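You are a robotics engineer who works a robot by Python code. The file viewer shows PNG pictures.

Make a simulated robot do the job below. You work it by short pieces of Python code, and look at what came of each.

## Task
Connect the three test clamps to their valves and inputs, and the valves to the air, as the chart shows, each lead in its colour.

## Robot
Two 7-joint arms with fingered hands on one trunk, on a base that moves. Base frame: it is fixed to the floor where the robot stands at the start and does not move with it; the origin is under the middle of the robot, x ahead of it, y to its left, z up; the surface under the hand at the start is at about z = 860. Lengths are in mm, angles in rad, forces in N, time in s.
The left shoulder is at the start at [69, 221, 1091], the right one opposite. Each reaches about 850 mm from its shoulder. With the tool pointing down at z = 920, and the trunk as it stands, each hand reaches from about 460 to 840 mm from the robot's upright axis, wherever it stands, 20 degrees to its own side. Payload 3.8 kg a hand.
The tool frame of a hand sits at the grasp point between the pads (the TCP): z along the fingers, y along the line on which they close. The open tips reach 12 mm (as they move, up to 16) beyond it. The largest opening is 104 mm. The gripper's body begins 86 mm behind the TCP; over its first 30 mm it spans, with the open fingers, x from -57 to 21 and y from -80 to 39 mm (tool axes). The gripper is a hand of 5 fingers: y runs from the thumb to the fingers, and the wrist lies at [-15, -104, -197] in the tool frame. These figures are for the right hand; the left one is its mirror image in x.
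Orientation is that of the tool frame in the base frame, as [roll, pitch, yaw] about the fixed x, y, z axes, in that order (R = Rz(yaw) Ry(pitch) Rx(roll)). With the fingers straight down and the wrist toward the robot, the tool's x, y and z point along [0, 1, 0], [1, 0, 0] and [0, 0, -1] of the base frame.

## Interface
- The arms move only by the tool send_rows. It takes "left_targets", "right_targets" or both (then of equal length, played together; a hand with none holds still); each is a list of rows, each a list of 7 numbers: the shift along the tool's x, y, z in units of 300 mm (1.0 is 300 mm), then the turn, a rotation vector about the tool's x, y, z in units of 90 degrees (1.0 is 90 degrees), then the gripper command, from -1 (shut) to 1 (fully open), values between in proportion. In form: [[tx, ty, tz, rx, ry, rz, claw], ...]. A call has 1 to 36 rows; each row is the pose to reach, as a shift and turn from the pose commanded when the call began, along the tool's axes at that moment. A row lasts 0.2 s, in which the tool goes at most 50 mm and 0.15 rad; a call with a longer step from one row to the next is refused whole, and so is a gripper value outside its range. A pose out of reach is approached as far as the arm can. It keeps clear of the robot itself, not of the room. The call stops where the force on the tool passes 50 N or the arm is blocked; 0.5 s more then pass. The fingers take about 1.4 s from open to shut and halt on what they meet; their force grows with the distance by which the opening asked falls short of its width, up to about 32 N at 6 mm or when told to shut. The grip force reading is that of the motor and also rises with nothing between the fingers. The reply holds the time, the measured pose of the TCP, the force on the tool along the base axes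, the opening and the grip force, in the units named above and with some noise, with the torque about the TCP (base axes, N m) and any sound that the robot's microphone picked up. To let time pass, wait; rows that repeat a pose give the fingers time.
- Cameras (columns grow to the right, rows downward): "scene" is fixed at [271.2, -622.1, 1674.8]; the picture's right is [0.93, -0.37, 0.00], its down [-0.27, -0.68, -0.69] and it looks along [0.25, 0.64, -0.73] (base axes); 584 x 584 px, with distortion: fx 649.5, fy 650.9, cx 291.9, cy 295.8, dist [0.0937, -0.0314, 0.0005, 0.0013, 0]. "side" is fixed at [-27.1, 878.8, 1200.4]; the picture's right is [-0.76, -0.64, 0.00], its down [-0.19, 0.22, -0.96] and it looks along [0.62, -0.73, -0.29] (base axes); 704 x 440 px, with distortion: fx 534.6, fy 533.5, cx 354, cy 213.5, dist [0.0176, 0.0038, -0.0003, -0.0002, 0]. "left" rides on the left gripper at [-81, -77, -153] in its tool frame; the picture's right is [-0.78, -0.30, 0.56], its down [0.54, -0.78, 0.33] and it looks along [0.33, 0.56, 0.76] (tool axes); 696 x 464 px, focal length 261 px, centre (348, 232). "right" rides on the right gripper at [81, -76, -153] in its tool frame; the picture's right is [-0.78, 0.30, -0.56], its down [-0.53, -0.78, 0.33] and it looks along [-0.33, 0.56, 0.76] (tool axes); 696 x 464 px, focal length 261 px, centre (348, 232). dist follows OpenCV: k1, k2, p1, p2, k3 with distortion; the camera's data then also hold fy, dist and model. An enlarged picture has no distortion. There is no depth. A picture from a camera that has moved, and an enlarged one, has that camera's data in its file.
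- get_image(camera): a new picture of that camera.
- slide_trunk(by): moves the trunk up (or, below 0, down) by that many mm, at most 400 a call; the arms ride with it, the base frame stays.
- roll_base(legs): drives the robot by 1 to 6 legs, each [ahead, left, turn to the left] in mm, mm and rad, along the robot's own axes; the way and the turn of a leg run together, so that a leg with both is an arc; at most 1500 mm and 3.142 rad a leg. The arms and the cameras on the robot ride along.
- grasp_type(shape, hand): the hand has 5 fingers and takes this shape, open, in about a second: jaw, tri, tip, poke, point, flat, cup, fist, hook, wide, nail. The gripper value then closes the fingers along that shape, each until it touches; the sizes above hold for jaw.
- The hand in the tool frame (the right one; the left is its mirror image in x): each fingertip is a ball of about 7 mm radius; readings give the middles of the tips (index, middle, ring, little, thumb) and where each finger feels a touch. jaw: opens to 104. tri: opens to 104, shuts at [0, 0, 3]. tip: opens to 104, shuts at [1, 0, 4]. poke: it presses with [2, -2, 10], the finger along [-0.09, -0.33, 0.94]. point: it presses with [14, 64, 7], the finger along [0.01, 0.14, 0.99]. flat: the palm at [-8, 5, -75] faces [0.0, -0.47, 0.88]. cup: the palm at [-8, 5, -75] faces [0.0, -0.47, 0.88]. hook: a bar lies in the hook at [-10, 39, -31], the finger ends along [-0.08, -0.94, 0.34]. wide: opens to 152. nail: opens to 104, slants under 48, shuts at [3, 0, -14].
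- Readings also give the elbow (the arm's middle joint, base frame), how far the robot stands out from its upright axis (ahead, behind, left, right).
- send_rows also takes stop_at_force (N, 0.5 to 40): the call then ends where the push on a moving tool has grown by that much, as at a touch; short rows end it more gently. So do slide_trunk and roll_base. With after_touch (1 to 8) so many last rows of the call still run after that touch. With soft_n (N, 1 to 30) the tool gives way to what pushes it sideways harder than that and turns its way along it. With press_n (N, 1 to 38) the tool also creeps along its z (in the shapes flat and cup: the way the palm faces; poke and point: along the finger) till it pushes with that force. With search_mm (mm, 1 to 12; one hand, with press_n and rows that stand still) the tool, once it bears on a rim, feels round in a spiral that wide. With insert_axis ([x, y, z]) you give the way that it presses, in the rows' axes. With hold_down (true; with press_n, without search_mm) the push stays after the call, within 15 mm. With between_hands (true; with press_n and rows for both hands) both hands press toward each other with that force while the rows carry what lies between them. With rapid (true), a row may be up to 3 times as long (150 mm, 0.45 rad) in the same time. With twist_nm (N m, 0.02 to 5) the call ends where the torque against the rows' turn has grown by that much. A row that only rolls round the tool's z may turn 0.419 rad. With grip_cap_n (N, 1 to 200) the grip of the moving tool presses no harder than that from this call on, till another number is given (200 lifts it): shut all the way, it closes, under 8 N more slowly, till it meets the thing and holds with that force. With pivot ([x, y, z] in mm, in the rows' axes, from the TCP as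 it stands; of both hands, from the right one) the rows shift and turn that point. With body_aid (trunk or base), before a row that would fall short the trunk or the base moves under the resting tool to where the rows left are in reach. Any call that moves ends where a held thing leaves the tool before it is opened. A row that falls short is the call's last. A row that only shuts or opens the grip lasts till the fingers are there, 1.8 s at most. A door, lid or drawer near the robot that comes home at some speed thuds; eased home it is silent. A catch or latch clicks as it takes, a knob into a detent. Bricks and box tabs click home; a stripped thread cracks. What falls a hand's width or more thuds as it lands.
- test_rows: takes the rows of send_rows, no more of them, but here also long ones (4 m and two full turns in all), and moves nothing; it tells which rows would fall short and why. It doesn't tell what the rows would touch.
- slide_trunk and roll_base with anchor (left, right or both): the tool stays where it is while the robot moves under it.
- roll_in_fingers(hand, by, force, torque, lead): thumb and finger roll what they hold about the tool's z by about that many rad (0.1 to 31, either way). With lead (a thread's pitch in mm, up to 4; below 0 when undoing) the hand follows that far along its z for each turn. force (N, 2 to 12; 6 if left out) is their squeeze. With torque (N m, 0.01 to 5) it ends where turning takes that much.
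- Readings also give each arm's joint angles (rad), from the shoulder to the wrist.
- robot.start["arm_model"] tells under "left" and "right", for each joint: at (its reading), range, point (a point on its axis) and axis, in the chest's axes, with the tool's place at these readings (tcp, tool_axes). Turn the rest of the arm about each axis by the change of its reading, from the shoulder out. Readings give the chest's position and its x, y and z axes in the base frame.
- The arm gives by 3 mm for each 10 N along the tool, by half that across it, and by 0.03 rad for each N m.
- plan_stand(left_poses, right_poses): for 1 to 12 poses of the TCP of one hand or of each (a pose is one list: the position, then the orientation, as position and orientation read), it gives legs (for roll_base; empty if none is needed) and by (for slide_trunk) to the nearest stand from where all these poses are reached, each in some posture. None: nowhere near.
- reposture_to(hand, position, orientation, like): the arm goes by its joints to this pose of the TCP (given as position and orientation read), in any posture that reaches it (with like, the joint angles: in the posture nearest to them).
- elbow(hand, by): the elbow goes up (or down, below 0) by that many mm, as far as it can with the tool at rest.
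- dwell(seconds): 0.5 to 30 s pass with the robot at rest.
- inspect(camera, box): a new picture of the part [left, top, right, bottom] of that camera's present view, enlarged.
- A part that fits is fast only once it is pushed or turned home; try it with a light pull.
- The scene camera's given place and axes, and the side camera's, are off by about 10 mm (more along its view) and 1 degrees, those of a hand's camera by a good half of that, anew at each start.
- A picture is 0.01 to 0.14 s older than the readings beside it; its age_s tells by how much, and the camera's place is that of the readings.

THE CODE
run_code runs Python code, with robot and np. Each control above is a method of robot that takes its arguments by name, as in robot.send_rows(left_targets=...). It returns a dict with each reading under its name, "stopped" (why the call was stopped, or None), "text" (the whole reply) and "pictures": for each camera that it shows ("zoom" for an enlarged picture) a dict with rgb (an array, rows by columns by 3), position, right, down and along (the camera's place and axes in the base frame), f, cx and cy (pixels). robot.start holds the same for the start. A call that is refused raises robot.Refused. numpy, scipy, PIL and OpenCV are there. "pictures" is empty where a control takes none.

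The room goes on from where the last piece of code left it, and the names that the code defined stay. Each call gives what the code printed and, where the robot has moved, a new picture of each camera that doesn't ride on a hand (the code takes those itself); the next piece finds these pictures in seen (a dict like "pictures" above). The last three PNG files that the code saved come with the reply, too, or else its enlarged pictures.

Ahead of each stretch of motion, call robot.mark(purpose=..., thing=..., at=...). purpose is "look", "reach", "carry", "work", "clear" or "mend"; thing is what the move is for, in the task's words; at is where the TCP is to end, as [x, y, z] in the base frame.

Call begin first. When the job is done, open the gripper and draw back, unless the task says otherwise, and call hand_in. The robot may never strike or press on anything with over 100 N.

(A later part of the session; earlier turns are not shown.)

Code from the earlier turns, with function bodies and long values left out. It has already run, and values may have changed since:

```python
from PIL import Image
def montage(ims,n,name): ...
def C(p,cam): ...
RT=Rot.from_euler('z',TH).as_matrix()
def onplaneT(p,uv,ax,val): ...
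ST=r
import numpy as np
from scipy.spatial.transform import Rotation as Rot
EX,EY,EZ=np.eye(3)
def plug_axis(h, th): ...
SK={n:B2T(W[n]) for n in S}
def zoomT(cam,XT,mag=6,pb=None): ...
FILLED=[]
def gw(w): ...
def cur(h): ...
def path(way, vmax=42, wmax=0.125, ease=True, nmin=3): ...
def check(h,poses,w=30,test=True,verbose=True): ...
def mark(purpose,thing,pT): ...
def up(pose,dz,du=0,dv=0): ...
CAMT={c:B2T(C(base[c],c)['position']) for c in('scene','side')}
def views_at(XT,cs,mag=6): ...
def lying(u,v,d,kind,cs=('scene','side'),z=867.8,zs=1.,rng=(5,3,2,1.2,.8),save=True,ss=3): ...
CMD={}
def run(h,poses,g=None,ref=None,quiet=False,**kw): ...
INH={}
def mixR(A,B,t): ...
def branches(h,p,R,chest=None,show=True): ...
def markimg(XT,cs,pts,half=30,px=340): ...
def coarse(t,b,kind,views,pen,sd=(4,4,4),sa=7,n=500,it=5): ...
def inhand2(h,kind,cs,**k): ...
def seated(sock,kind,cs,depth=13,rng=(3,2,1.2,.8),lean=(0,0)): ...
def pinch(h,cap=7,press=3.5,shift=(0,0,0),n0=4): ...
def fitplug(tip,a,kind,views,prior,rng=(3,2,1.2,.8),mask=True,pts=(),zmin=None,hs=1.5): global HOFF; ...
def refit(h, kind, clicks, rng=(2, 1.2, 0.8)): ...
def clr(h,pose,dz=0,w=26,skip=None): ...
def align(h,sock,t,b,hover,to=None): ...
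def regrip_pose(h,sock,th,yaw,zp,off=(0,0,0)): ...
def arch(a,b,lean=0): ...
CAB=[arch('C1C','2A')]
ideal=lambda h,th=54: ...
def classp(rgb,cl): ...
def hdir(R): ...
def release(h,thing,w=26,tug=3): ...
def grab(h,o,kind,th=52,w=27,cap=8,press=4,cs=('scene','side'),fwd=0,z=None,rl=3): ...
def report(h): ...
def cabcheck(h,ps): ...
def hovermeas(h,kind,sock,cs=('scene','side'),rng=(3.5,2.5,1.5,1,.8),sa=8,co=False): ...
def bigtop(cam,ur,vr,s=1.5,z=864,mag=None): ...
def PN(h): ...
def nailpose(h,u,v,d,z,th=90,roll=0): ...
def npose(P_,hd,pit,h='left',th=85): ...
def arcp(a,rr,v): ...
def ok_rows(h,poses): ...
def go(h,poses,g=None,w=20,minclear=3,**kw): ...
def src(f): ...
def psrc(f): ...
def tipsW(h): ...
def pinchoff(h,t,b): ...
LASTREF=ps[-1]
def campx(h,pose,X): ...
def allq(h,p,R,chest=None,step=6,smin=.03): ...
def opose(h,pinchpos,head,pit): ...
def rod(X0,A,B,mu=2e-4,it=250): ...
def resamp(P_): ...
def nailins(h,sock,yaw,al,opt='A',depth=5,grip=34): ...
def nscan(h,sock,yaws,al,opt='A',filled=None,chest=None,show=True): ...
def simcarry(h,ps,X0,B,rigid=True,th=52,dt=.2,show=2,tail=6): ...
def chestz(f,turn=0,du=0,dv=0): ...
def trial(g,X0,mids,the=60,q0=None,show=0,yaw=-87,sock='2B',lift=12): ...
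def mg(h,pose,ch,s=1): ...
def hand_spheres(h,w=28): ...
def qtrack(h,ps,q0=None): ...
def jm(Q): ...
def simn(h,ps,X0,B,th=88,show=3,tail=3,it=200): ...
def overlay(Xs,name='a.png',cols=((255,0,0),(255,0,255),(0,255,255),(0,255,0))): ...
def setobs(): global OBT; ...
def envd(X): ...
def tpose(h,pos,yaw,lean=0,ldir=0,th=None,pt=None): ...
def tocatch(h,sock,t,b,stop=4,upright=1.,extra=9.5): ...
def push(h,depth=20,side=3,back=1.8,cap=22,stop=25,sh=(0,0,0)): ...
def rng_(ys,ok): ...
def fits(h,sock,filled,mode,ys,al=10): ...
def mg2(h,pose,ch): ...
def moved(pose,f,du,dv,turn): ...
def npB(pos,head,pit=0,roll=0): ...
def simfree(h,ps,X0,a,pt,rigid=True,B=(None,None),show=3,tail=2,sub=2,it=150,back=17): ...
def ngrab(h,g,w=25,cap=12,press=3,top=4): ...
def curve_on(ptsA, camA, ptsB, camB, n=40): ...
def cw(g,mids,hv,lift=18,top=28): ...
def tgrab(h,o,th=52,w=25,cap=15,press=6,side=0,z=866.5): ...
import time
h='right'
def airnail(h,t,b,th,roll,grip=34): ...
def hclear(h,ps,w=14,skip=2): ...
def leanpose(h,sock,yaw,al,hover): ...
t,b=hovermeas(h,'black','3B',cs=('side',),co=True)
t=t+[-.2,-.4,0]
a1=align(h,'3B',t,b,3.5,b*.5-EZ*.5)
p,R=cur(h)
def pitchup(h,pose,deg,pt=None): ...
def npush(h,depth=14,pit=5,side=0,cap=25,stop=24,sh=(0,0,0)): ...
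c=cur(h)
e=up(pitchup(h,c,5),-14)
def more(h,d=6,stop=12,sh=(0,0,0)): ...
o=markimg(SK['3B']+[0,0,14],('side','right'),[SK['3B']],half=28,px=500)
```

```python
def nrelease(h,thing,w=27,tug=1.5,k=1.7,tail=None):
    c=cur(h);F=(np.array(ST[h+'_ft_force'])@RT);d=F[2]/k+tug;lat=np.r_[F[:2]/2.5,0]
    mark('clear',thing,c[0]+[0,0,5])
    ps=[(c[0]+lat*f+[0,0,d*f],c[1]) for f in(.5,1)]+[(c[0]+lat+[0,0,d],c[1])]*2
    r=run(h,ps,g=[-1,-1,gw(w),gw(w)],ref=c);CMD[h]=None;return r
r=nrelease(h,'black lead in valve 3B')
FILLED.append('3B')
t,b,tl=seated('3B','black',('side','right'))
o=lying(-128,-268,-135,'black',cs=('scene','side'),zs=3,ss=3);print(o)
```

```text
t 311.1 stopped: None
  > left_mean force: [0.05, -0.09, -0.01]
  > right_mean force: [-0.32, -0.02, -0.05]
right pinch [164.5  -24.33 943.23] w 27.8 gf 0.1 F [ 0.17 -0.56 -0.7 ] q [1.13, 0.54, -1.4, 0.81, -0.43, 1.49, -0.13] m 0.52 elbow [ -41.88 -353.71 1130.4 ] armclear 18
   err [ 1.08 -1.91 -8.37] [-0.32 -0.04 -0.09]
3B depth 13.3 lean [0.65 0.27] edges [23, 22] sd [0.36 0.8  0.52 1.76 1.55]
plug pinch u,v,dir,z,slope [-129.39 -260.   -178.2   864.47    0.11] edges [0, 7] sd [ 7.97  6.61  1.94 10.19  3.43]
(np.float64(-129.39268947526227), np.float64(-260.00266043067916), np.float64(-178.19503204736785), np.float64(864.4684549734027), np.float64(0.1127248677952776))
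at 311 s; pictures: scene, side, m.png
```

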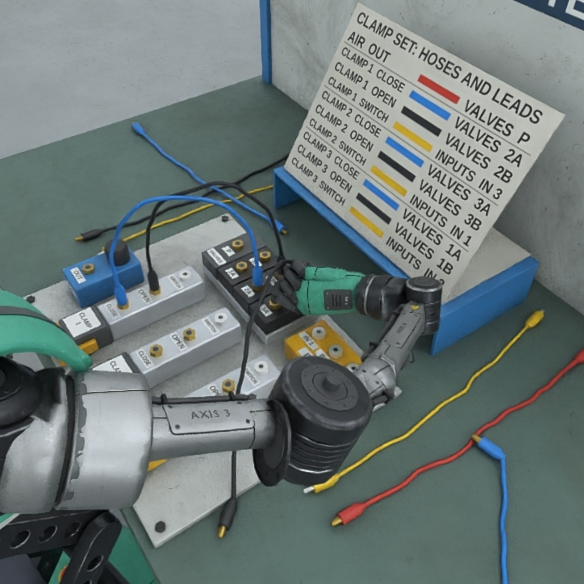

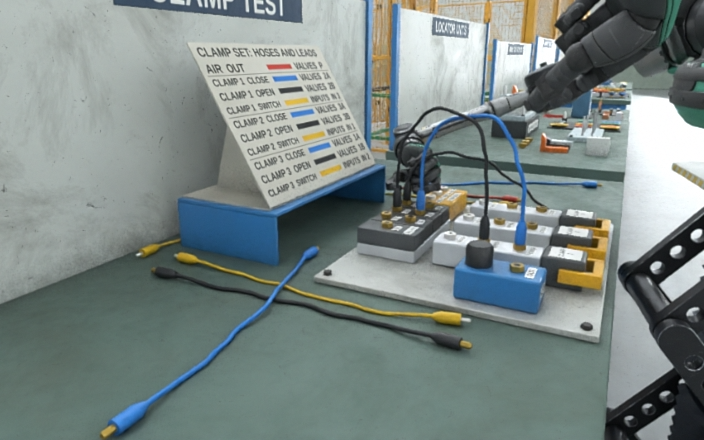

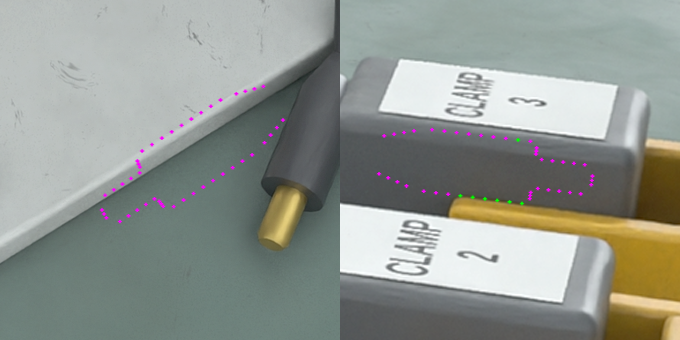

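```python
z=zoomT('scene',[-110,-275,875],6);Image.fromarray(z['rgb']).save('a.png')
ps_=C(seen['scene'],'scene');t0=onplaneT(ps_,np.array([220.5,537.]),2,864.5)
def fitfree(t0,b0,kind,cs,zt=None,sa=10,rng=(4,2.5,1.5,1,.8),co=True,st=4):
    b0=np.array(b0,float)/np.linalg.norm(b0);V=views_at(t0-b0*25,cs)
    def prior(t,b):
        r=np.r_[(t-t0)/st,np.cross(b,b0)/np.radians(sa)]
        if zt is not None:
            cs_=np.sqrt(1-b[2]**2);low=min(t[2]-(3 if kind!='yellow' else 2)*cs_,t[2]-b[2]*13-7.5*cs_,t[2]-b[2]*38-7.5*cs_);r=np.r_[r,(low-zt)/.5]
        return r
    t,b=coarse(t0,b0,kind,V,prior,(3,3,2),sa,300,4) if co else (t0,b0)
    t,b,tl,n,sd=fitplug(t,b,kind,V,prior,rng);print('tip',t,'pinch',t-b*34,'heading %.1f pitch %.1f'%(np.degrees(np.arctan2(b[1],b[0])),np.degrees(np.arcsin(-b[2]))),n,sd);montage(tl,len(tl),'m.png');return t,b
def hb(hd,pit):hd,pit=np.radians([hd,pit]);return np.array([np.cos(hd)*np.cos(pit),np.sin(hd)*np.cos(pit),-np.sin(pit)])
print(t0);PT,PB_=fitfree(t0,hb(-140,20),'black',('scene',),860.3)
zs=zoomT('side',[20,-180,950],3);Image.fromarray(zs['rgb']).save('b.png')
```

```text
[-129.33 -291.    864.5 ]
tip [-131.26 -289.79  863.14] pinch [-104.63 -272.9   875.85] heading -147.6 pitch 22.0 [28] [0.31 1.01 2.68 2.24 3.26]
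at 311 s; pictures: a.png, m.png, b.png
```

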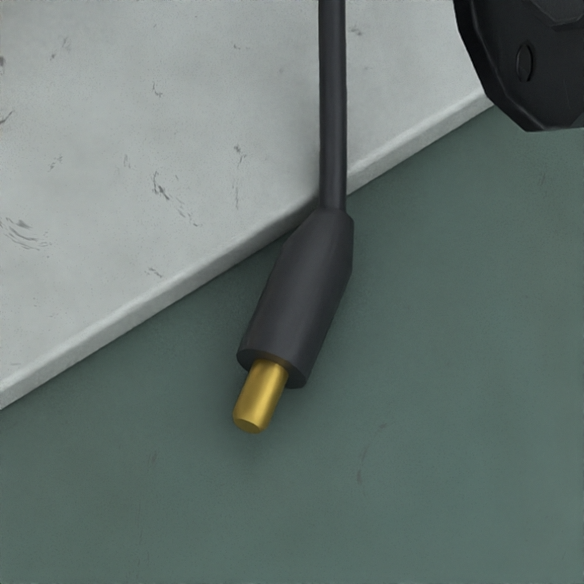

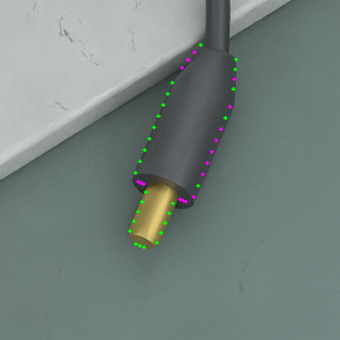

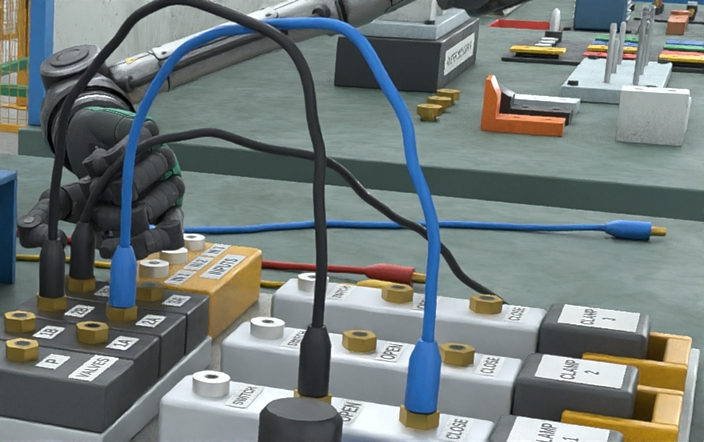

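```python
Xk=resamp([SK['3B']+[0,0,36],(150,-50,995),(115,-72,1022),(65,-112,1020),(10,-165,985),(-40,-215,930),(-75,-250,893),PT-PB_*49])
Xk,M=rod(Xk,(SK['3B']+[0,0,36],None),(PT-PB_*49,None),it=1);Xk0=Xk
zs2=C(seen['side'],'side')
cv=curve_on([(100,195),(130,155),(200,133),(270,148),(335,168),(385,215),(440,252),(480,292)],zs,[(268,290),(256,310),(248,345),(242,390),(237,440),(234,500)],C(seen['scene'],'scene'));print(cv.round())
for ro in(0,9):
    for th in(86,78):
        g=airnail(h,PT,PB_,th,ro);print(ro,th,'z',g[1][:,2].round(2),'y',g[1][:,1].round(2));clr(h,g,w=25);branches(h,*g)
nscan(h,'C2O',range(30,100,10),13);
```

```text
[[ 127.  -35.  970.   25.]
 [ 115.  -55.  993.   25.]
 [  90.  -80. 1013.   12.]
 [  59.  -97. 1010.    0.]
 [  23. -126.  996.    0.]
 [  -5. -153.  962.    0.]
 [ -37. -190.  933.    0.]
 [ -62. -219.  901.    0.]]
0 86 z [ 0.26  0.17 -0.95] y [-0.54  0.84 -0.  ]
clear env -1 panel [  3.  40. -16.] | nuts 84 [-44.  22. -44.] | plugs 300 [-44.  22. -44.]
   q6+1 0.21 [-0.93, 1.01, 0.42, 2.3, -1.52, 1.09, 1.3] elbow [-346.52 -556.64 1146.51]
   q6-1 0.21 [-0.93, 1.01, 0.42, 2.3, 1.62, -1.09, -1.84] elbow [-346.52 -556.64 1146.51]
0 78 z [ 0.15  0.09 -0.98] y [-0.54  0.84 -0.  ]
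clear env -1 panel [  3.  40. -16.] | nuts 81 [-44.  22. -44.] | plugs 294 [-44.  22. -44.]
   q6+1 0.25 [-0.85, 1.15, 0.34, 2.26, -1.49, 1.11, 1.45] elbow [-305.71 -564.79 1159.79]
   q6-1 0.25 [-0.85, 1.15, 0.34, 2.26, 1.66, -1.11, -1.69] elbow [-305.71 -564.79 1159.79]
9 86 z [ 0.34  0.03 -0.94] y [-0.48  0.87 -0.15]
clear env -7 panel [  3.  40. -16.] | nuts 81 [-44.  22. -44.] | plugs 298 [-44.  22. -44.]
   q6+1 0.11 [-1.0, 1.02, 0.44, 2.41, -1.76, 1.01, 1.49] elbow [-350.   -559.33 1155.51]
   q6-1 0.11 [-1.0, 1.02, 0.44, 2.41, 1.38, -1.01, -1.65] elbow [-350.   -559.33 1155.51]
9 78 z [ 0.22 -0.04 -0.97] y [-0.48  0.87 -0.15]
clear env -7 panel [  3.  40. -16.] | nuts 77 [-46.  21. -64.] | plugs 293 [-44.  22. -44.]
   q6+1 0.15 [-0.99, 1.23, 0.42, 2.37, -1.68, 0.99, 1.67] elbow [-295.33 -571.18 1183.08]
   q6-1 0.15 [-0.99, 1.23, 0.42, 2.37, 1.46, -0.99, -1.47] elbow [-295.33 -571.18 1183.08]
30 env -14 hd2 #48 | nuts 25 | plugs 70 #3 | cam [-122. -171.  902.] [+1 0.24 [1.4, 1.0, -2.3, 2.3, 2.0, 0.7, -2.4]] [-1 0.24 [1.4, 1.0, -2.3, 2.3, -1.2, -0.7, 0.8]]
40 env 9 hd2 #48 | nuts 24 | plugs 75 #3 | cam [ -94. -186.  902.] [+1 0.30 [1.4, 1.0, -2.2, 2.2, 1.6, 0.5, -2.0]] [-1 0.30 [1.4, 1.0, -2.2, 2.2, -1.5, -0.5, 1.1]]
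50 env 12 panel #48 | nuts 24 | plugs 79 #3 | cam [ -63. -195.  902.] [+1 0.38 [1.4, 1.1, -2.1, 2.1, 0.9, 0.4, -1.4]] [-1 0.38 [1.4, 1.1, -2.1, 2.1, -2.2, -0.4, 1.8]]
60 env 12 panel #48 | nuts 22 | plugs 84 #3 | cam [ -32. -200.  902.] [+1 0.48 [1.4, 1.1, -2.1, 2.0, 0.4, 0.5, -0.8]] [-1 0.28 [-0.1, 0.3, -0.2, 2.0, 1.6, -1.2, -2.7]]
70 env 12 panel #48 | nuts 22 | plugs 89 #3 | cam [  -0. -199.  902.] [+1 0.52 [1.4, 1.0, -2.0, 1.9, 0.1, 0.7, -0.6]] [-1 0.24 [-0.0, 0.2, -0.1, 1.9, 1.6, -1.5, -2.8]]
80 env 12 panel #48 | nuts 22 | plugs 90 #10 | cam [  31. -192.  902.] [+1 0.38 [1.5, 0.9, -2.2, 1.8, 0.1, 0.9, -0.6]] [-1 0.20 [0.1, 0.1, -0.1, 1.8, 1.5, -1.8, -2.8]]
90 env 8 inputs #48 | nuts 21 | plugs 87 #10 | cam [  60. -180.  902.] [+1 0.26 [1.6, 0.8, -2.2, 1.7, 0.1, 1.1, -0.6]] [-1 0.16 [0.2, 0.2, -0.2, 1.7, 1.7, -1.8, -2.8]]
at 311 s; pictures: none, as the robot has not moved
```

```python
KC=np.array([SK['3B']+[0,0,36],(152,-50,992),(125,-62,1010),(90,-80,1015),(59,-97,1010),(23,-126,996),(-5,-153,962),(-37,-190,933),(-62,-219,901),(-85,-252,883)],float)
CAB.append(KC);setobs()
def at(h,pos,R):return np.array(pos,float)-R@PN(h),R
g=airnail(h,PT,PB_,82,-8);clr(h,g,w=24);c=cur(h);pc=c[0]+c[1]@PN(h);pre=(g[0]-g[1][:,2]*45+hb(-148,0)*10,g[1])
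way=[c,(c[0]-c[1][:,2]*38+[0,0,6],c[1]),at(h,(140,-190,1010),mixR(c[1],g[1],.25)),at(h,(10,-300,1005),mixR(c[1],g[1],.7)),pre]
ps=path(way,vmax=40);print(hclear(h,ps,27).round());check(h,ps,27);Q=qtrack(h,ps);print(Q[::4].round(2),jm(Q))
for yaw in(50,62):
    hv=nailins(h,'C2O',yaw,12,'A',-9,34)
    ps2=path([g,up(g,25),at(h,(-85,-215,955),mixR(g[1],hv[1],.4)),at(h,(-48,-100,985),mixR(g[1],hv[1],.85)),up(hv,8),hv],vmax=30,wmax=.11)
    Q2=qtrack(h,ps+[g]+ps2);print(yaw,len(ps2),Q2[len(ps)::5].round(2),jm(Q2[len(ps):]))
```

```text
clear env 3 panel [  3.  28. -15.] | nuts 86 [-44.  22. -44.] | plugs 298 [-44.  22. -44.]
[ -5.  12.  33.  52.  78.  83.  93. 103. 111. 105.  94.  81.  60.  53.  47.]
15 rows; min: hand 20@0, plugs 3@0, arm 24@0, other 452@0, body 115@14, joint% 22@14 panel  jump 1.35 qend [-0.05, 2.0, -0.76, 2.29, -0.42, 0.67, 0.63]
   test: every row is in reach
[[ 1.12  0.58 -1.38  0.86 -0.44  1.49 -0.12]
 [ 1.23  1.07 -1.45  1.3  -0.42  1.43  0.22]
 [-0.03  1.59 -0.25  1.79 -0.54  1.3   0.59]
 [ 0.02  2.02 -0.74  2.24 -0.36  0.78  0.58]] 0.22225286297668
50 15 [[-0.24  1.78 -0.57  2.18 -0.66  0.65  0.82]
 [ 0.18  1.91 -0.9   2.37 -0.32  0.56  0.33]
 [-0.05  1.56 -0.59  2.38 -0.25  0.36 -0.12]
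 [ 0.3   1.06 -0.93  2.16 -0.77  0.32  0.07]] 0.0995613676738425
62 16 [[-0.24  1.78 -0.57  2.18 -0.66  0.65  0.82]
 [ 0.13  1.9  -0.84  2.32 -0.35  0.65  0.36]
 [ 0.18  1.58 -0.77  2.31 -0.38  0.6   0.07]
 [ 0.34  1.01 -0.86  2.05 -0.81  0.64  0.13]] 0.17791833431339965
at 311 s; pictures: scene, side
```

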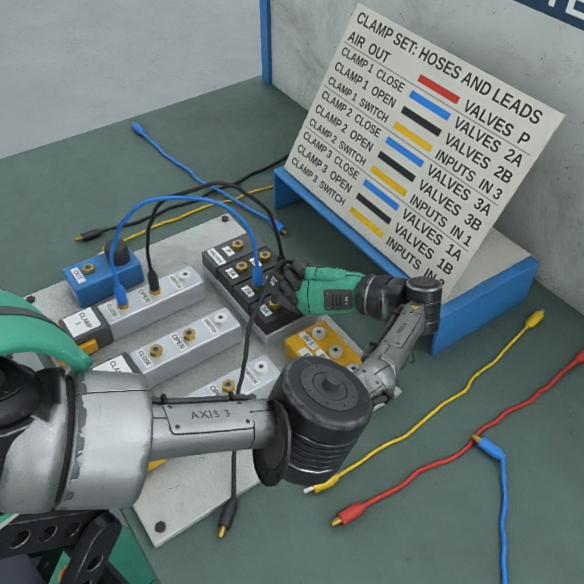

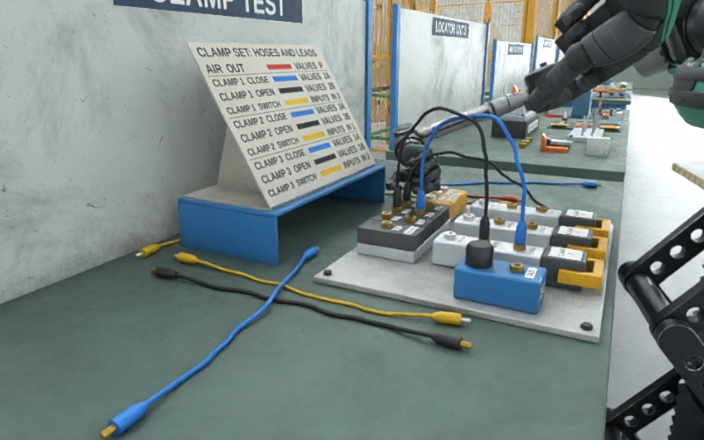

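```python
mark('reach','black lead for clamp 2 OPEN',g[0])
ps=path(way,vmax=36,wmax=.11)
r=go(h,ps,gw(25),w=27,minclear=0)
PT,PB_=fitfree(PT,PB_,'black',('scene','right'),860.3,sa=12,st=8)
p=robot.get_image(camera='right')['pictures']['right'];Image.fromarray(p['rgb']).save('a.png')
```

```text
17 rows; min: hand 20@0, plugs 1@0, arm 23@0, other 452@0, body 115@16, joint% 22@16 panel  jump 0.44 qend [0.61, 1.86, -1.29, 2.29, -0.78, 0.8, 0.93]
t 314.9 stopped: None
right pinch [-116.69 -283.46  901.24] w 25.3 gf 0.0 F [ 0.19 -0.05  0.1 ] q [0.96, 1.86, -1.6, 2.3, -0.89, 0.87, 1.01] m 0.21 elbow [-279.29 -573.86 1280.2 ] armclear 164
   err [-1.68 -0.3  -0.97] [-0.31 -0.01 -0.25]
tip [-131.85 -290.65  867.55] pinch [-104.69 -270.22  868.58] heading -143.0 pitch 1.7 [19, 29] [0.22 0.32 0.53 0.68 0.65]
at 315 s; pictures: scene, side, m.png, a.png
```

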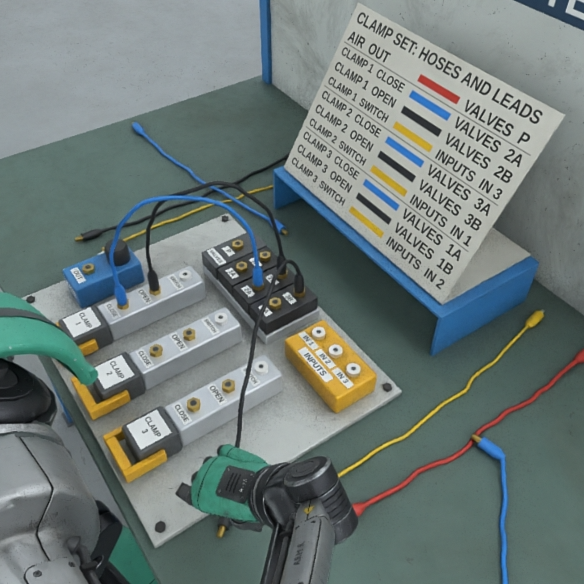

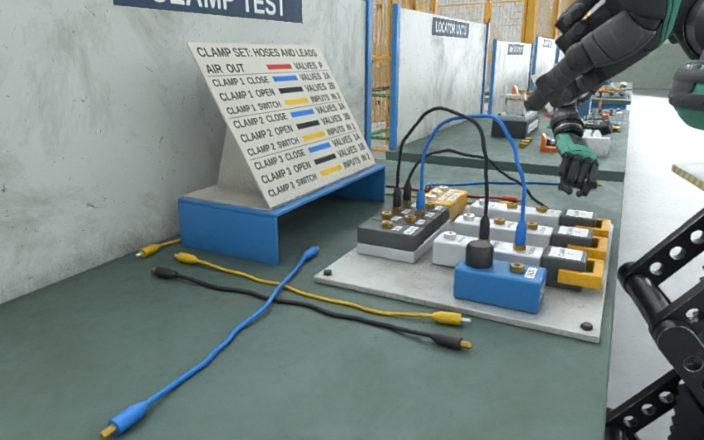

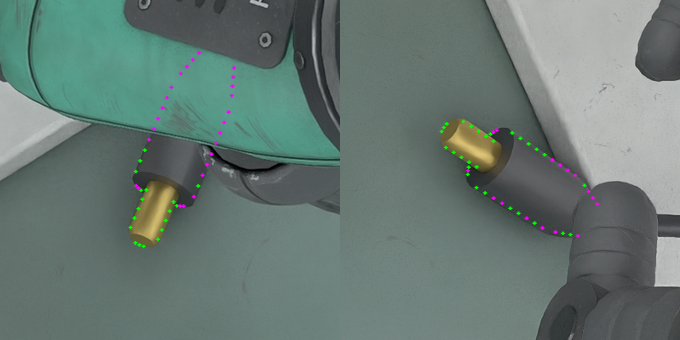

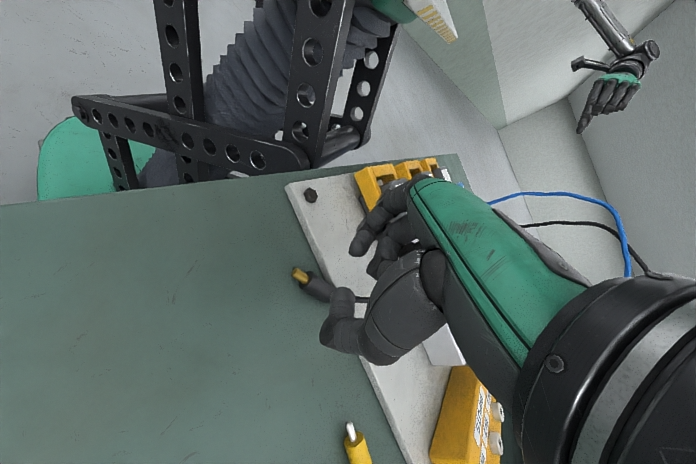

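```python
P0=PT-PB_*31;yv=np.array([-np.sin(np.radians(-140))*-1,-np.cos(np.radians(-140)),0]);print(yv)
def flatnail(h,P,hd,z,th=87,roll=0):
    b=hb(hd,0);return airnail(h,np.r_[P[:2],z],b,th,roll,0)
s1=flatnail(h,P0-yv*2.5,-140,876,87,-7);s2=flatnail(h,P0-yv*18,-140,874.5,87,-6);s3=flatnail(h,P0-yv*32,-140,872,87,-2)
for s in(s1,s2,s3):clr(h,s,w=24)
c=cur(h);ps=path([c,up(s1,16),s1],vmax=14,nmin=2);ps+=path([s1,s2,s3],vmax=8,nmin=2)
mark('reach','black lead for clamp 2 OPEN',s3[0])
r=run(h,ps,gw(24),ref=c,stop_at_force=6)
PT,PB_=fitfree(PT-yv*24,PB_,'black',('scene','right'),860.3,sa=18,st=10)
```

```text
[-0.64  0.77  0.  ]
clear env 3 panel [  3.  28. -15.] | nuts 77 [-46.  21. -64.] | plugs 283 [-47.  20. -84.]
clear env 2 panel [  3.  40. -16.] | nuts 89 [-46.  21. -64.] | plugs 283 [-47.  20. -84.]
clear env 4 table [  3. -30. -15.] | nuts 98 [-46.  21. -64.] | plugs 284 [-47.  20. -84.]
t 318.9 stopped: None
right pinch [ -83.31 -294.35  854.61] w 25.0 gf 0.2 F [-0.49  0.53  0.4 ] q [0.94, 1.51, -1.49, 2.04, -1.14, 1.13, 1.37] m 0.47 elbow [-196.14 -557.11 1220.3 ] armclear 132
   err [2.99 0.5  0.87] [0.21 0.08 0.22]
tip [-117.06 -313.13  868.52] pinch [ -89.45 -293.3   868.04] heading -144.3 pitch -0.8 [32, 30] [0.24 0.33 0.7  0.49 0.61]
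at 319 s; pictures: scene, side, m.png
```

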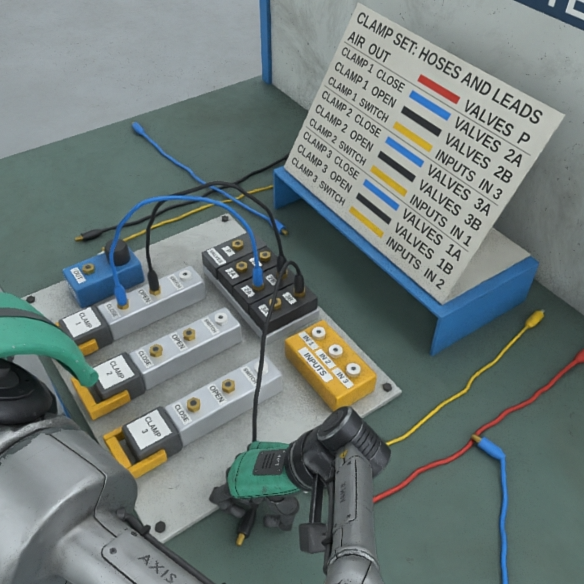

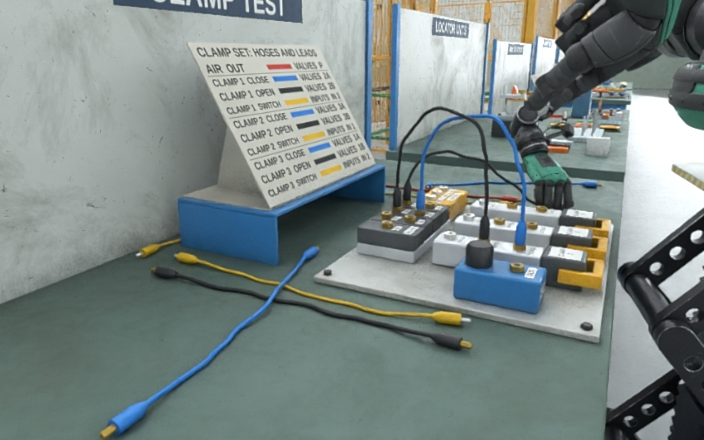

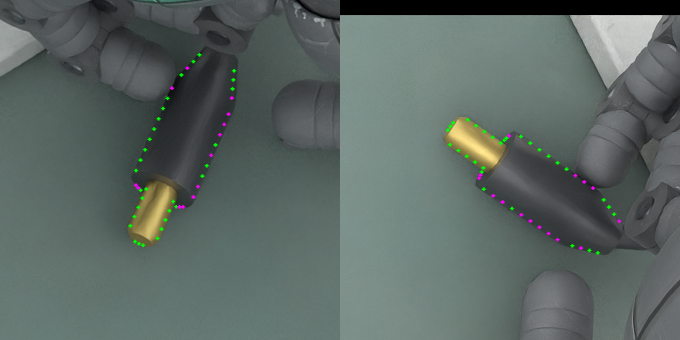

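```python
g=flatnail(h,PT-PB_*33,-143,867.6,87,-1.5);clr(h,g,w=23);c=cur(h);print(g[0]-c[0])
e=g[0]-c[0];r=pinch(h,cap=12,press=3,shift=np.r_[e[:2],0],n0=4)
print(ST['right_fingertips'],[x.round(1) for x in tipsW(h)])
p,R=cur(h);INH[h]=((PT-p)@R,PB_@R)
t,b,tl=inhand2(h,'black',('scene','right'));print(INH[h]);report(h);montage(tl,len(tl),'m.png')
```

```text
clear env 0 table [  3. -30. -15.] | nuts 95 [-38.  18. -90.] | plugs 284 [-47.  20. -84.]
[-6.57  2.03 -5.28]
t 322.2 stopped: None
  > left_mean force: [-0.12, 0.1, 0.14]
  > right_mean force: [0.06, -0.17, 1.25]
  > right_touch: [[4.5, 7.1, -14.5], -, -, -, [2.3, -8.4, -15.1]]
right pinch [ -90.17 -291.24  850.01] w 9.9 gf 12.2 F [-0.02 -0.92  2.7 ] q [0.92, 1.51, -1.5, 2.06, -1.16, 1.11, 1.38] m 0.46 elbow [-195.9 -558.2 1218. ] armclear 127
   err [ 2.71  1.59 -3.73] [0.13 0.08 0.28]
[[3.9, 11.6, -14.6], [-9.5, -3.1, -59.0], [-24.3, -5.4, -65.1], [-37.1, -5.8, -70.0], [2.8, -14.0, -16.2]] [array([ -99.5, -284.8,  869. ]), array([ -82. , -303.6,  869.6])]
tip [-115.77 -317.01  871.35] moved in hand [ 1.29 -3.88  2.83] lean [-44.28 -36.35] edges [22, 24] sd [0.39 0.78 1.92 0.52 0.69]
(array([ 37.26,  -2.3 , -15.73]), array([1.  , 0.02, 0.04]))
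in hand: theta 87.9 skew 0.9 pinch from tip 33.8 lateral -1.7 outward -1.5
at 322 s; pictures: scene, side, m.png
```

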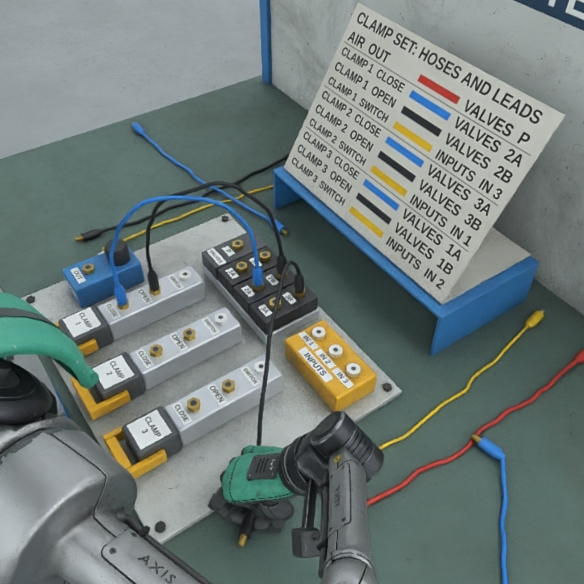

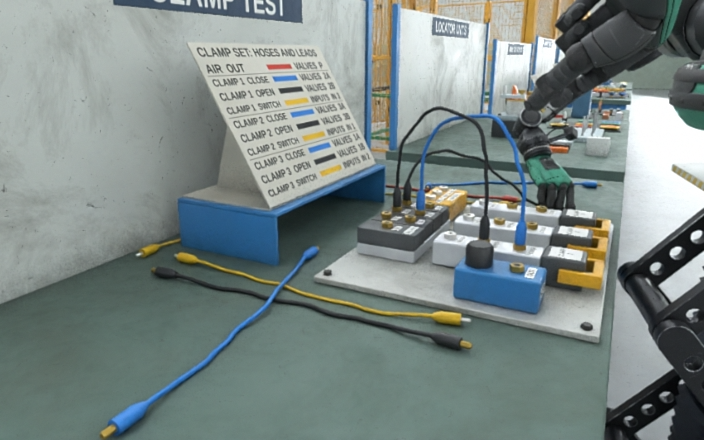

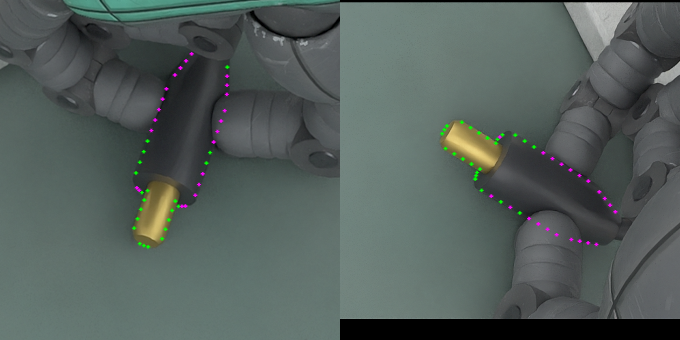

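```python
CAB.pop();setobs()
c=cur(h);INH[h]=(np.array([36.8,-1.5,-14.5]),plug_axis(h,np.radians(88)))
hv=leanpose(h,'C2O',64,9,9)
way=[c,up(c,22),at(h,(-84,-255,940),mixR(c[1],hv[1],.35)),at(h,(-62,-165,985),mixR(c[1],hv[1],.72)),at(h,(-34,-62,988),mixR(c[1],hv[1],.95)),up(hv,7),hv]
ps=path(way,vmax=26,wmax=.10);print(hclear(h,ps).round());check(h,ps,14)
X0=resamp(np.r_[[c[0]+c[1]@PN(h)-c[1]@INH[h][1]*16],[(-50,-235,897),(-20,-195,933),(10,-158,965),(45,-120,998),(90,-85,1015),(125,-62,1010),(152,-50,992)],[SK['3B']+[0,0,36]]])
for rg in(True,False):o=simfree(h,ps,X0,INH[h][1],PN(h),rigid=rg,B=(SK['3B']+[0,0,36],EZ),show=4,back=16)
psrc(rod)
```

```text
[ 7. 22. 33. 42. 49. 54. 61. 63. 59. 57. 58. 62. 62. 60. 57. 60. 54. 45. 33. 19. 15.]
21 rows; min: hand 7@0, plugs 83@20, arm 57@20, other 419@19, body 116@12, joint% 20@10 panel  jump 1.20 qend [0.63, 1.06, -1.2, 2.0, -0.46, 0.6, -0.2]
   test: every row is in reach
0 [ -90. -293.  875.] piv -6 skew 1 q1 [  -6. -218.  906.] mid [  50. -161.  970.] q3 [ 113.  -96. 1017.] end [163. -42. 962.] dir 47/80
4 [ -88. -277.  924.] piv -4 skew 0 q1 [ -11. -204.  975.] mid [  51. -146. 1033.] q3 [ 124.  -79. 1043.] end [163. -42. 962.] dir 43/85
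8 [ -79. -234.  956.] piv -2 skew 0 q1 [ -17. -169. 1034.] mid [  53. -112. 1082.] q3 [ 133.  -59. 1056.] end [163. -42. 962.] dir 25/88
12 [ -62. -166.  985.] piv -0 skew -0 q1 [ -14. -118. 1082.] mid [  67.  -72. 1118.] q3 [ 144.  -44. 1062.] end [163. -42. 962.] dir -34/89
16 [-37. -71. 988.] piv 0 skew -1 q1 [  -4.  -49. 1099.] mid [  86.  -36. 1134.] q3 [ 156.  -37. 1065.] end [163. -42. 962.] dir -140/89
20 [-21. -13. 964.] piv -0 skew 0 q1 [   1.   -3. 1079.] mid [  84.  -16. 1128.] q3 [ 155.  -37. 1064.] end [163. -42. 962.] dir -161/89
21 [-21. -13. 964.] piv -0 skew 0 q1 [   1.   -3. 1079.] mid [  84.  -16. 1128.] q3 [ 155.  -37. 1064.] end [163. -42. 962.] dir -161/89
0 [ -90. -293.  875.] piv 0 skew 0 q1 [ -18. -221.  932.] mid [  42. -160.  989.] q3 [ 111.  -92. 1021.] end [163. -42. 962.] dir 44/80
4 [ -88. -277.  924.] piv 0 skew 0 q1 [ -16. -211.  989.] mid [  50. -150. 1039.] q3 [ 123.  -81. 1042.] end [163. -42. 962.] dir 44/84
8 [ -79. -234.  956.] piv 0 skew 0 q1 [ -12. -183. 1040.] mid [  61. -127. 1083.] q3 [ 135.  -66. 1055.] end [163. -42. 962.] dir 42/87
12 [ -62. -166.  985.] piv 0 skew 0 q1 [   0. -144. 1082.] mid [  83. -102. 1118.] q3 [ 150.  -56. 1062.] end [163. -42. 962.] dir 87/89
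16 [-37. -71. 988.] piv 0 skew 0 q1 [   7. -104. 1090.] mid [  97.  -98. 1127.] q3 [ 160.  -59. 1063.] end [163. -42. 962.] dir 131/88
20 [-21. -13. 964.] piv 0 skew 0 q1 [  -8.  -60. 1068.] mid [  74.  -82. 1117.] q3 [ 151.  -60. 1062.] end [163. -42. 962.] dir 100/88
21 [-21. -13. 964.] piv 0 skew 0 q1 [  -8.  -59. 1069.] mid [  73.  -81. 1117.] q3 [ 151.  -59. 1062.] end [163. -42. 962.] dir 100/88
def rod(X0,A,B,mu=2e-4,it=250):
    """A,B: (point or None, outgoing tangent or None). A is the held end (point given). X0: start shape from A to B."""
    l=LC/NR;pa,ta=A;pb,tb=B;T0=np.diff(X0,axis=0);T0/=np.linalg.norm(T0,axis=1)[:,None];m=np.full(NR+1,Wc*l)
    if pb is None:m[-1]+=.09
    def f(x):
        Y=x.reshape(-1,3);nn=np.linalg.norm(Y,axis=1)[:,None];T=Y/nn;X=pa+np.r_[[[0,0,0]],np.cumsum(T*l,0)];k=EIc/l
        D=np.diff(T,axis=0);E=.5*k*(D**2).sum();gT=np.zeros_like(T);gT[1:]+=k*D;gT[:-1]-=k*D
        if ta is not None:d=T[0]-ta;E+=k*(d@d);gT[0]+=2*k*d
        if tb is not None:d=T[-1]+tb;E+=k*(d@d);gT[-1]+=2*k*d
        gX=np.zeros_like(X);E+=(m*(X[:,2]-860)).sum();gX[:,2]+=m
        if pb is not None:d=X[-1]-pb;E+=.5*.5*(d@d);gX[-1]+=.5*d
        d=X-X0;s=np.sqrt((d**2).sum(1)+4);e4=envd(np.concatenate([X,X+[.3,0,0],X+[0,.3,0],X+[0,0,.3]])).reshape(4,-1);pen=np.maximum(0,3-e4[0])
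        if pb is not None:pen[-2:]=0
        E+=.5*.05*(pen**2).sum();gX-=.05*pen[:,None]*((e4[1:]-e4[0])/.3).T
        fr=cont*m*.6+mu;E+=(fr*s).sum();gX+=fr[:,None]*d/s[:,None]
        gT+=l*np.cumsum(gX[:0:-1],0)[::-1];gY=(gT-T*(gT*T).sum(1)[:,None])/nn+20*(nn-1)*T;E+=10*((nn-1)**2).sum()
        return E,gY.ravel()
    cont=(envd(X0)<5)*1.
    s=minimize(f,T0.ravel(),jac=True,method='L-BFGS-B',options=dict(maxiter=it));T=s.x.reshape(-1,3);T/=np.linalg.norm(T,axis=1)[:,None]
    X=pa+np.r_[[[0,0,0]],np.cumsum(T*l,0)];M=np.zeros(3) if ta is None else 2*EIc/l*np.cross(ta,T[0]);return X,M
at 322 s; pictures: scene, side
```

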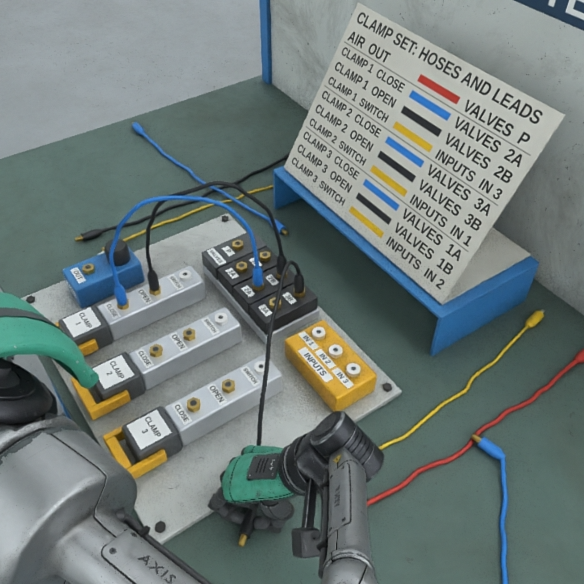

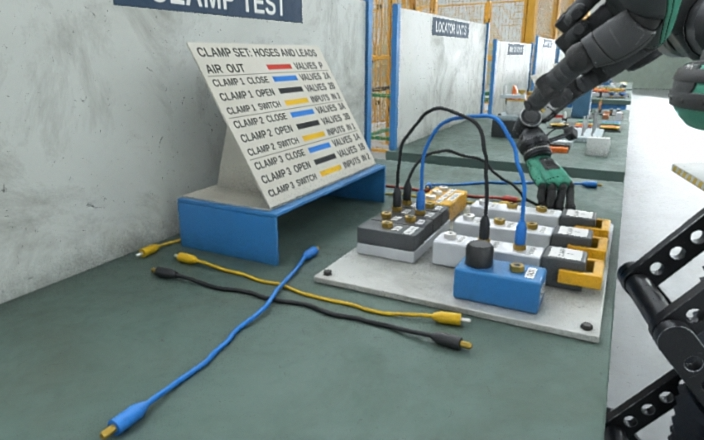

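```python
mark('carry','black lead to clamp 2 OPEN',hv[0])
r=go(h,ps,-1,w=14,ref=c)
time.sleep(1.0)
t,b=hovermeas(h,'black','C2O',cs=('scene','side'),co=True)
```

```text
21 rows; min: hand 7@0, plugs 83@20, arm 57@20, other 419@19, body 116@12, joint% 20@10 panel  jump 1.20 qend [0.63, 1.06, -1.2, 2.0, -0.46, 0.6, -0.2]
t 326.9 stopped: None
  > right_touch: [[4.2, 7.3, -13.9], -, -, -, [2.6, -8.6, -15.3]]
right pinch [-14.17   3.8  963.32] w 9.7 gf 12.3 F [-0.6  -0.78 -0.8 ] q [0.95, 1.08, -1.57, 1.99, -0.14, 0.56, -0.46] m 0.52 elbow [-119.99 -493.98 1147.3 ] armclear 59
   err [-1.15 -0.35  0.29] [ 0.13 -0.16  0.09]
in hand: theta 86.8 skew 1.3 pinch from tip 32.8 lateral -0.4 outward 1.9
tip-socket [-0.1   3.17  9.54] lean [-3.55 -4.51] edges [0, 29, 6] sd [0.48 2.39 0.71 0.81 0.72] [array([-0.1 ,  0.06,  0.07])]
at 327 s; pictures: scene, side, m.png
```

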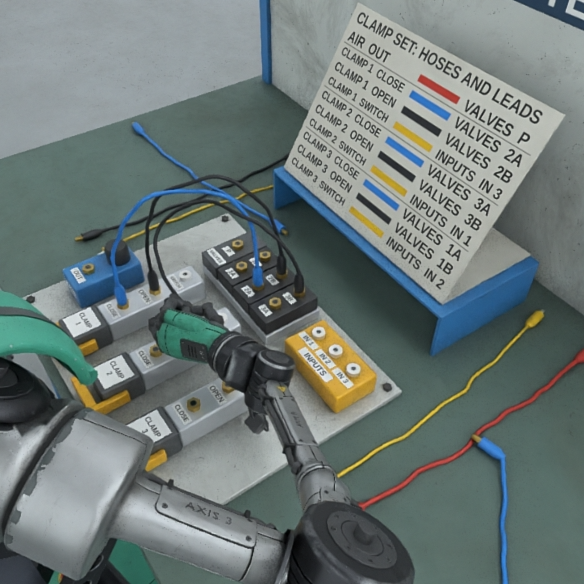

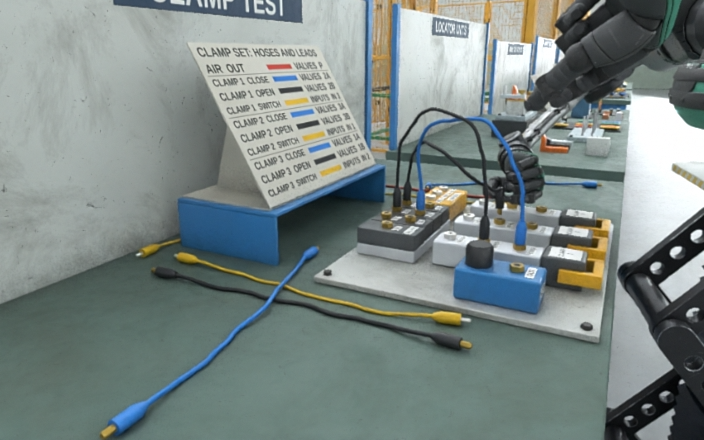

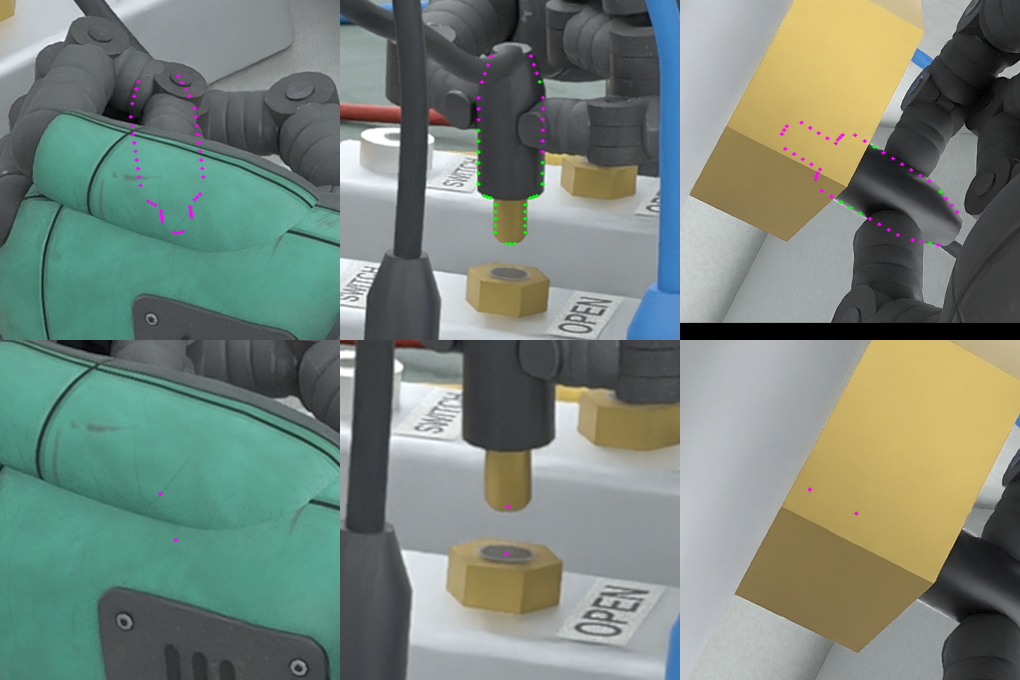

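```python
def onpinch(h,t,b,cam='side',out=0.):
    I,T=tipsW(h);m=(I+T)/2;d=t-CAMT[cam];d/=np.linalg.norm(d);cl=(I-T)/np.linalg.norm(I-T);n=np.cross(cl,b);n/=np.linalg.norm(n);n*=np.sign(n@cur(h)[1][:,2])
    s=(out-(t-m)@n)/(d@n);t2=t+d*s;p,R=cur(h);INH[h]=((t2-p)@R,b@R);return t2
def alpha(R):return np.degrees(np.arcsin(-R[2,2]))
def ncatch(h,sock,t,b,al=14,stop=4,dep=8.5):
    c=cur(h);I,T=tipsW(h);m=(I+T)/2;L=-(m-t)@b;ax=t-b*L;pt=(ax-c[0])@c[1]
    a1=(c[0]+SK[sock]+[0,0,3]-t,c[1]);ps=path([c,a1],vmax=5,nmin=2)+[up(a1,-2.5),up(a1,-4.5)];e0=up(a1,-6);ps.append(e0)
    cl=(I-T)/np.linalg.norm(I-T);sk=np.arcsin(b@cl)
    e1=pitchup(h,e0,max(0,al-alpha(c[1])),pt);tgt=SK[sock]+[0,0,L-dep];e1=(tgt-e1[1]@pt,e1[1])
    ps+=[(e0[0]+(e1[0]-e0[0])*f,mixR(e0[1],e1[1],f)) for f in(1/3,2/3,1)]
    print('clear',hclear(h,ps).round());r=run(h,ps,g=-1,ref=c,stop_at_force=stop)
    p,R=cur(h);print('pinch over socket',p+R@pt-SK[sock],'L %.1f'%L);return r
t2=onpinch(h,t,b,out=-.3);print(t2-SK['C2O'],alpha(cur(h)[1]))
mark('work','black lead into clamp 2 OPEN',cur(h)[0]-[0,0,22])
r=ncatch(h,'C2O',t2,b)
o=markimg(SK['C2O']+[0,0,14],('side','right'),[SK['C2O']],half=28,px=500);montage(o,2,'a.png')
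```

```text
[0.44 0.33 8.7 ] 8.811471775971263
clear [14. 11.  9.  9.  6.  4.  3.  6.  9. 12.]
t 330.0 stopped: stopped in row 10 (right hand): the force on the tool changed by as much as was asked; the commanded pose now lies on the row's line, as far along as the tool got
  > right_touch: [[3.7, 7.3, -14.1], -, -, -, [2.4, -8.7, -14.2]]
right pinch [-16.87   1.21 946.33] w 9.6 gf 11.7 F [0.94 0.9  2.  ] q [0.99, 1.08, -1.62, 1.99, -0.2, 0.54, -0.37] m 0.53 elbow [-116.66 -491.71 1151.5 ] armclear 58
   err [-0.16  0.42  1.74] [ 0.74 -0.39  0.06]
pinch over socket [-0.14  0.41 26.79] L 33.8
at 330 s; pictures: scene, side, a.png
```

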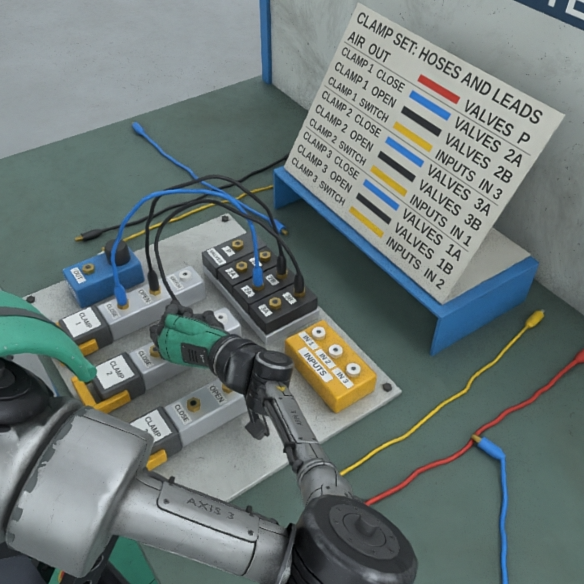

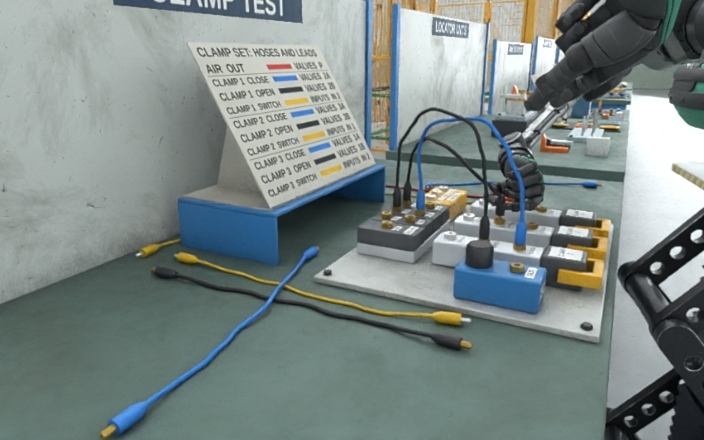

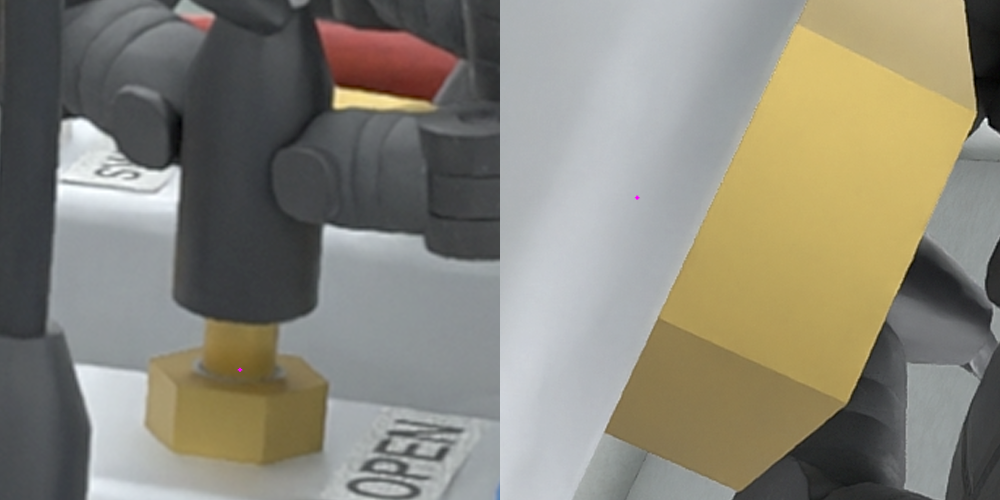

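```python
r=npush(h,17,5,side=1.6,stop=23)
o=markimg(SK['C2O']+[0,0,14],('side',),[SK['C2O']],half=28,px=500);montage(o,1,'a.png')
```

```text
clear [6.62]
t 332.2 stopped: None
  > right_touch: [[2.8, 7.6, -14.0], -, -, -, [-2.3, -8.0, -15.7]]
right pinch [-15.86  -0.04 935.85] w 9.0 gf 25.2 F [-2.32 -1.49 22.8 ] q [1.06, 1.06, -1.69, 1.98, -0.26, 0.51, -0.24] m 0.53 elbow [-111.19 -488.3  1159.4 ] armclear 59
   err [-0.31 -0.32  8.06] [ 0.54  0.03 -0.09]
[2.5, 11.0, -14.3] [-1.9, -11.8, -17.8]
at 332 s; pictures: scene, side, a.png
```

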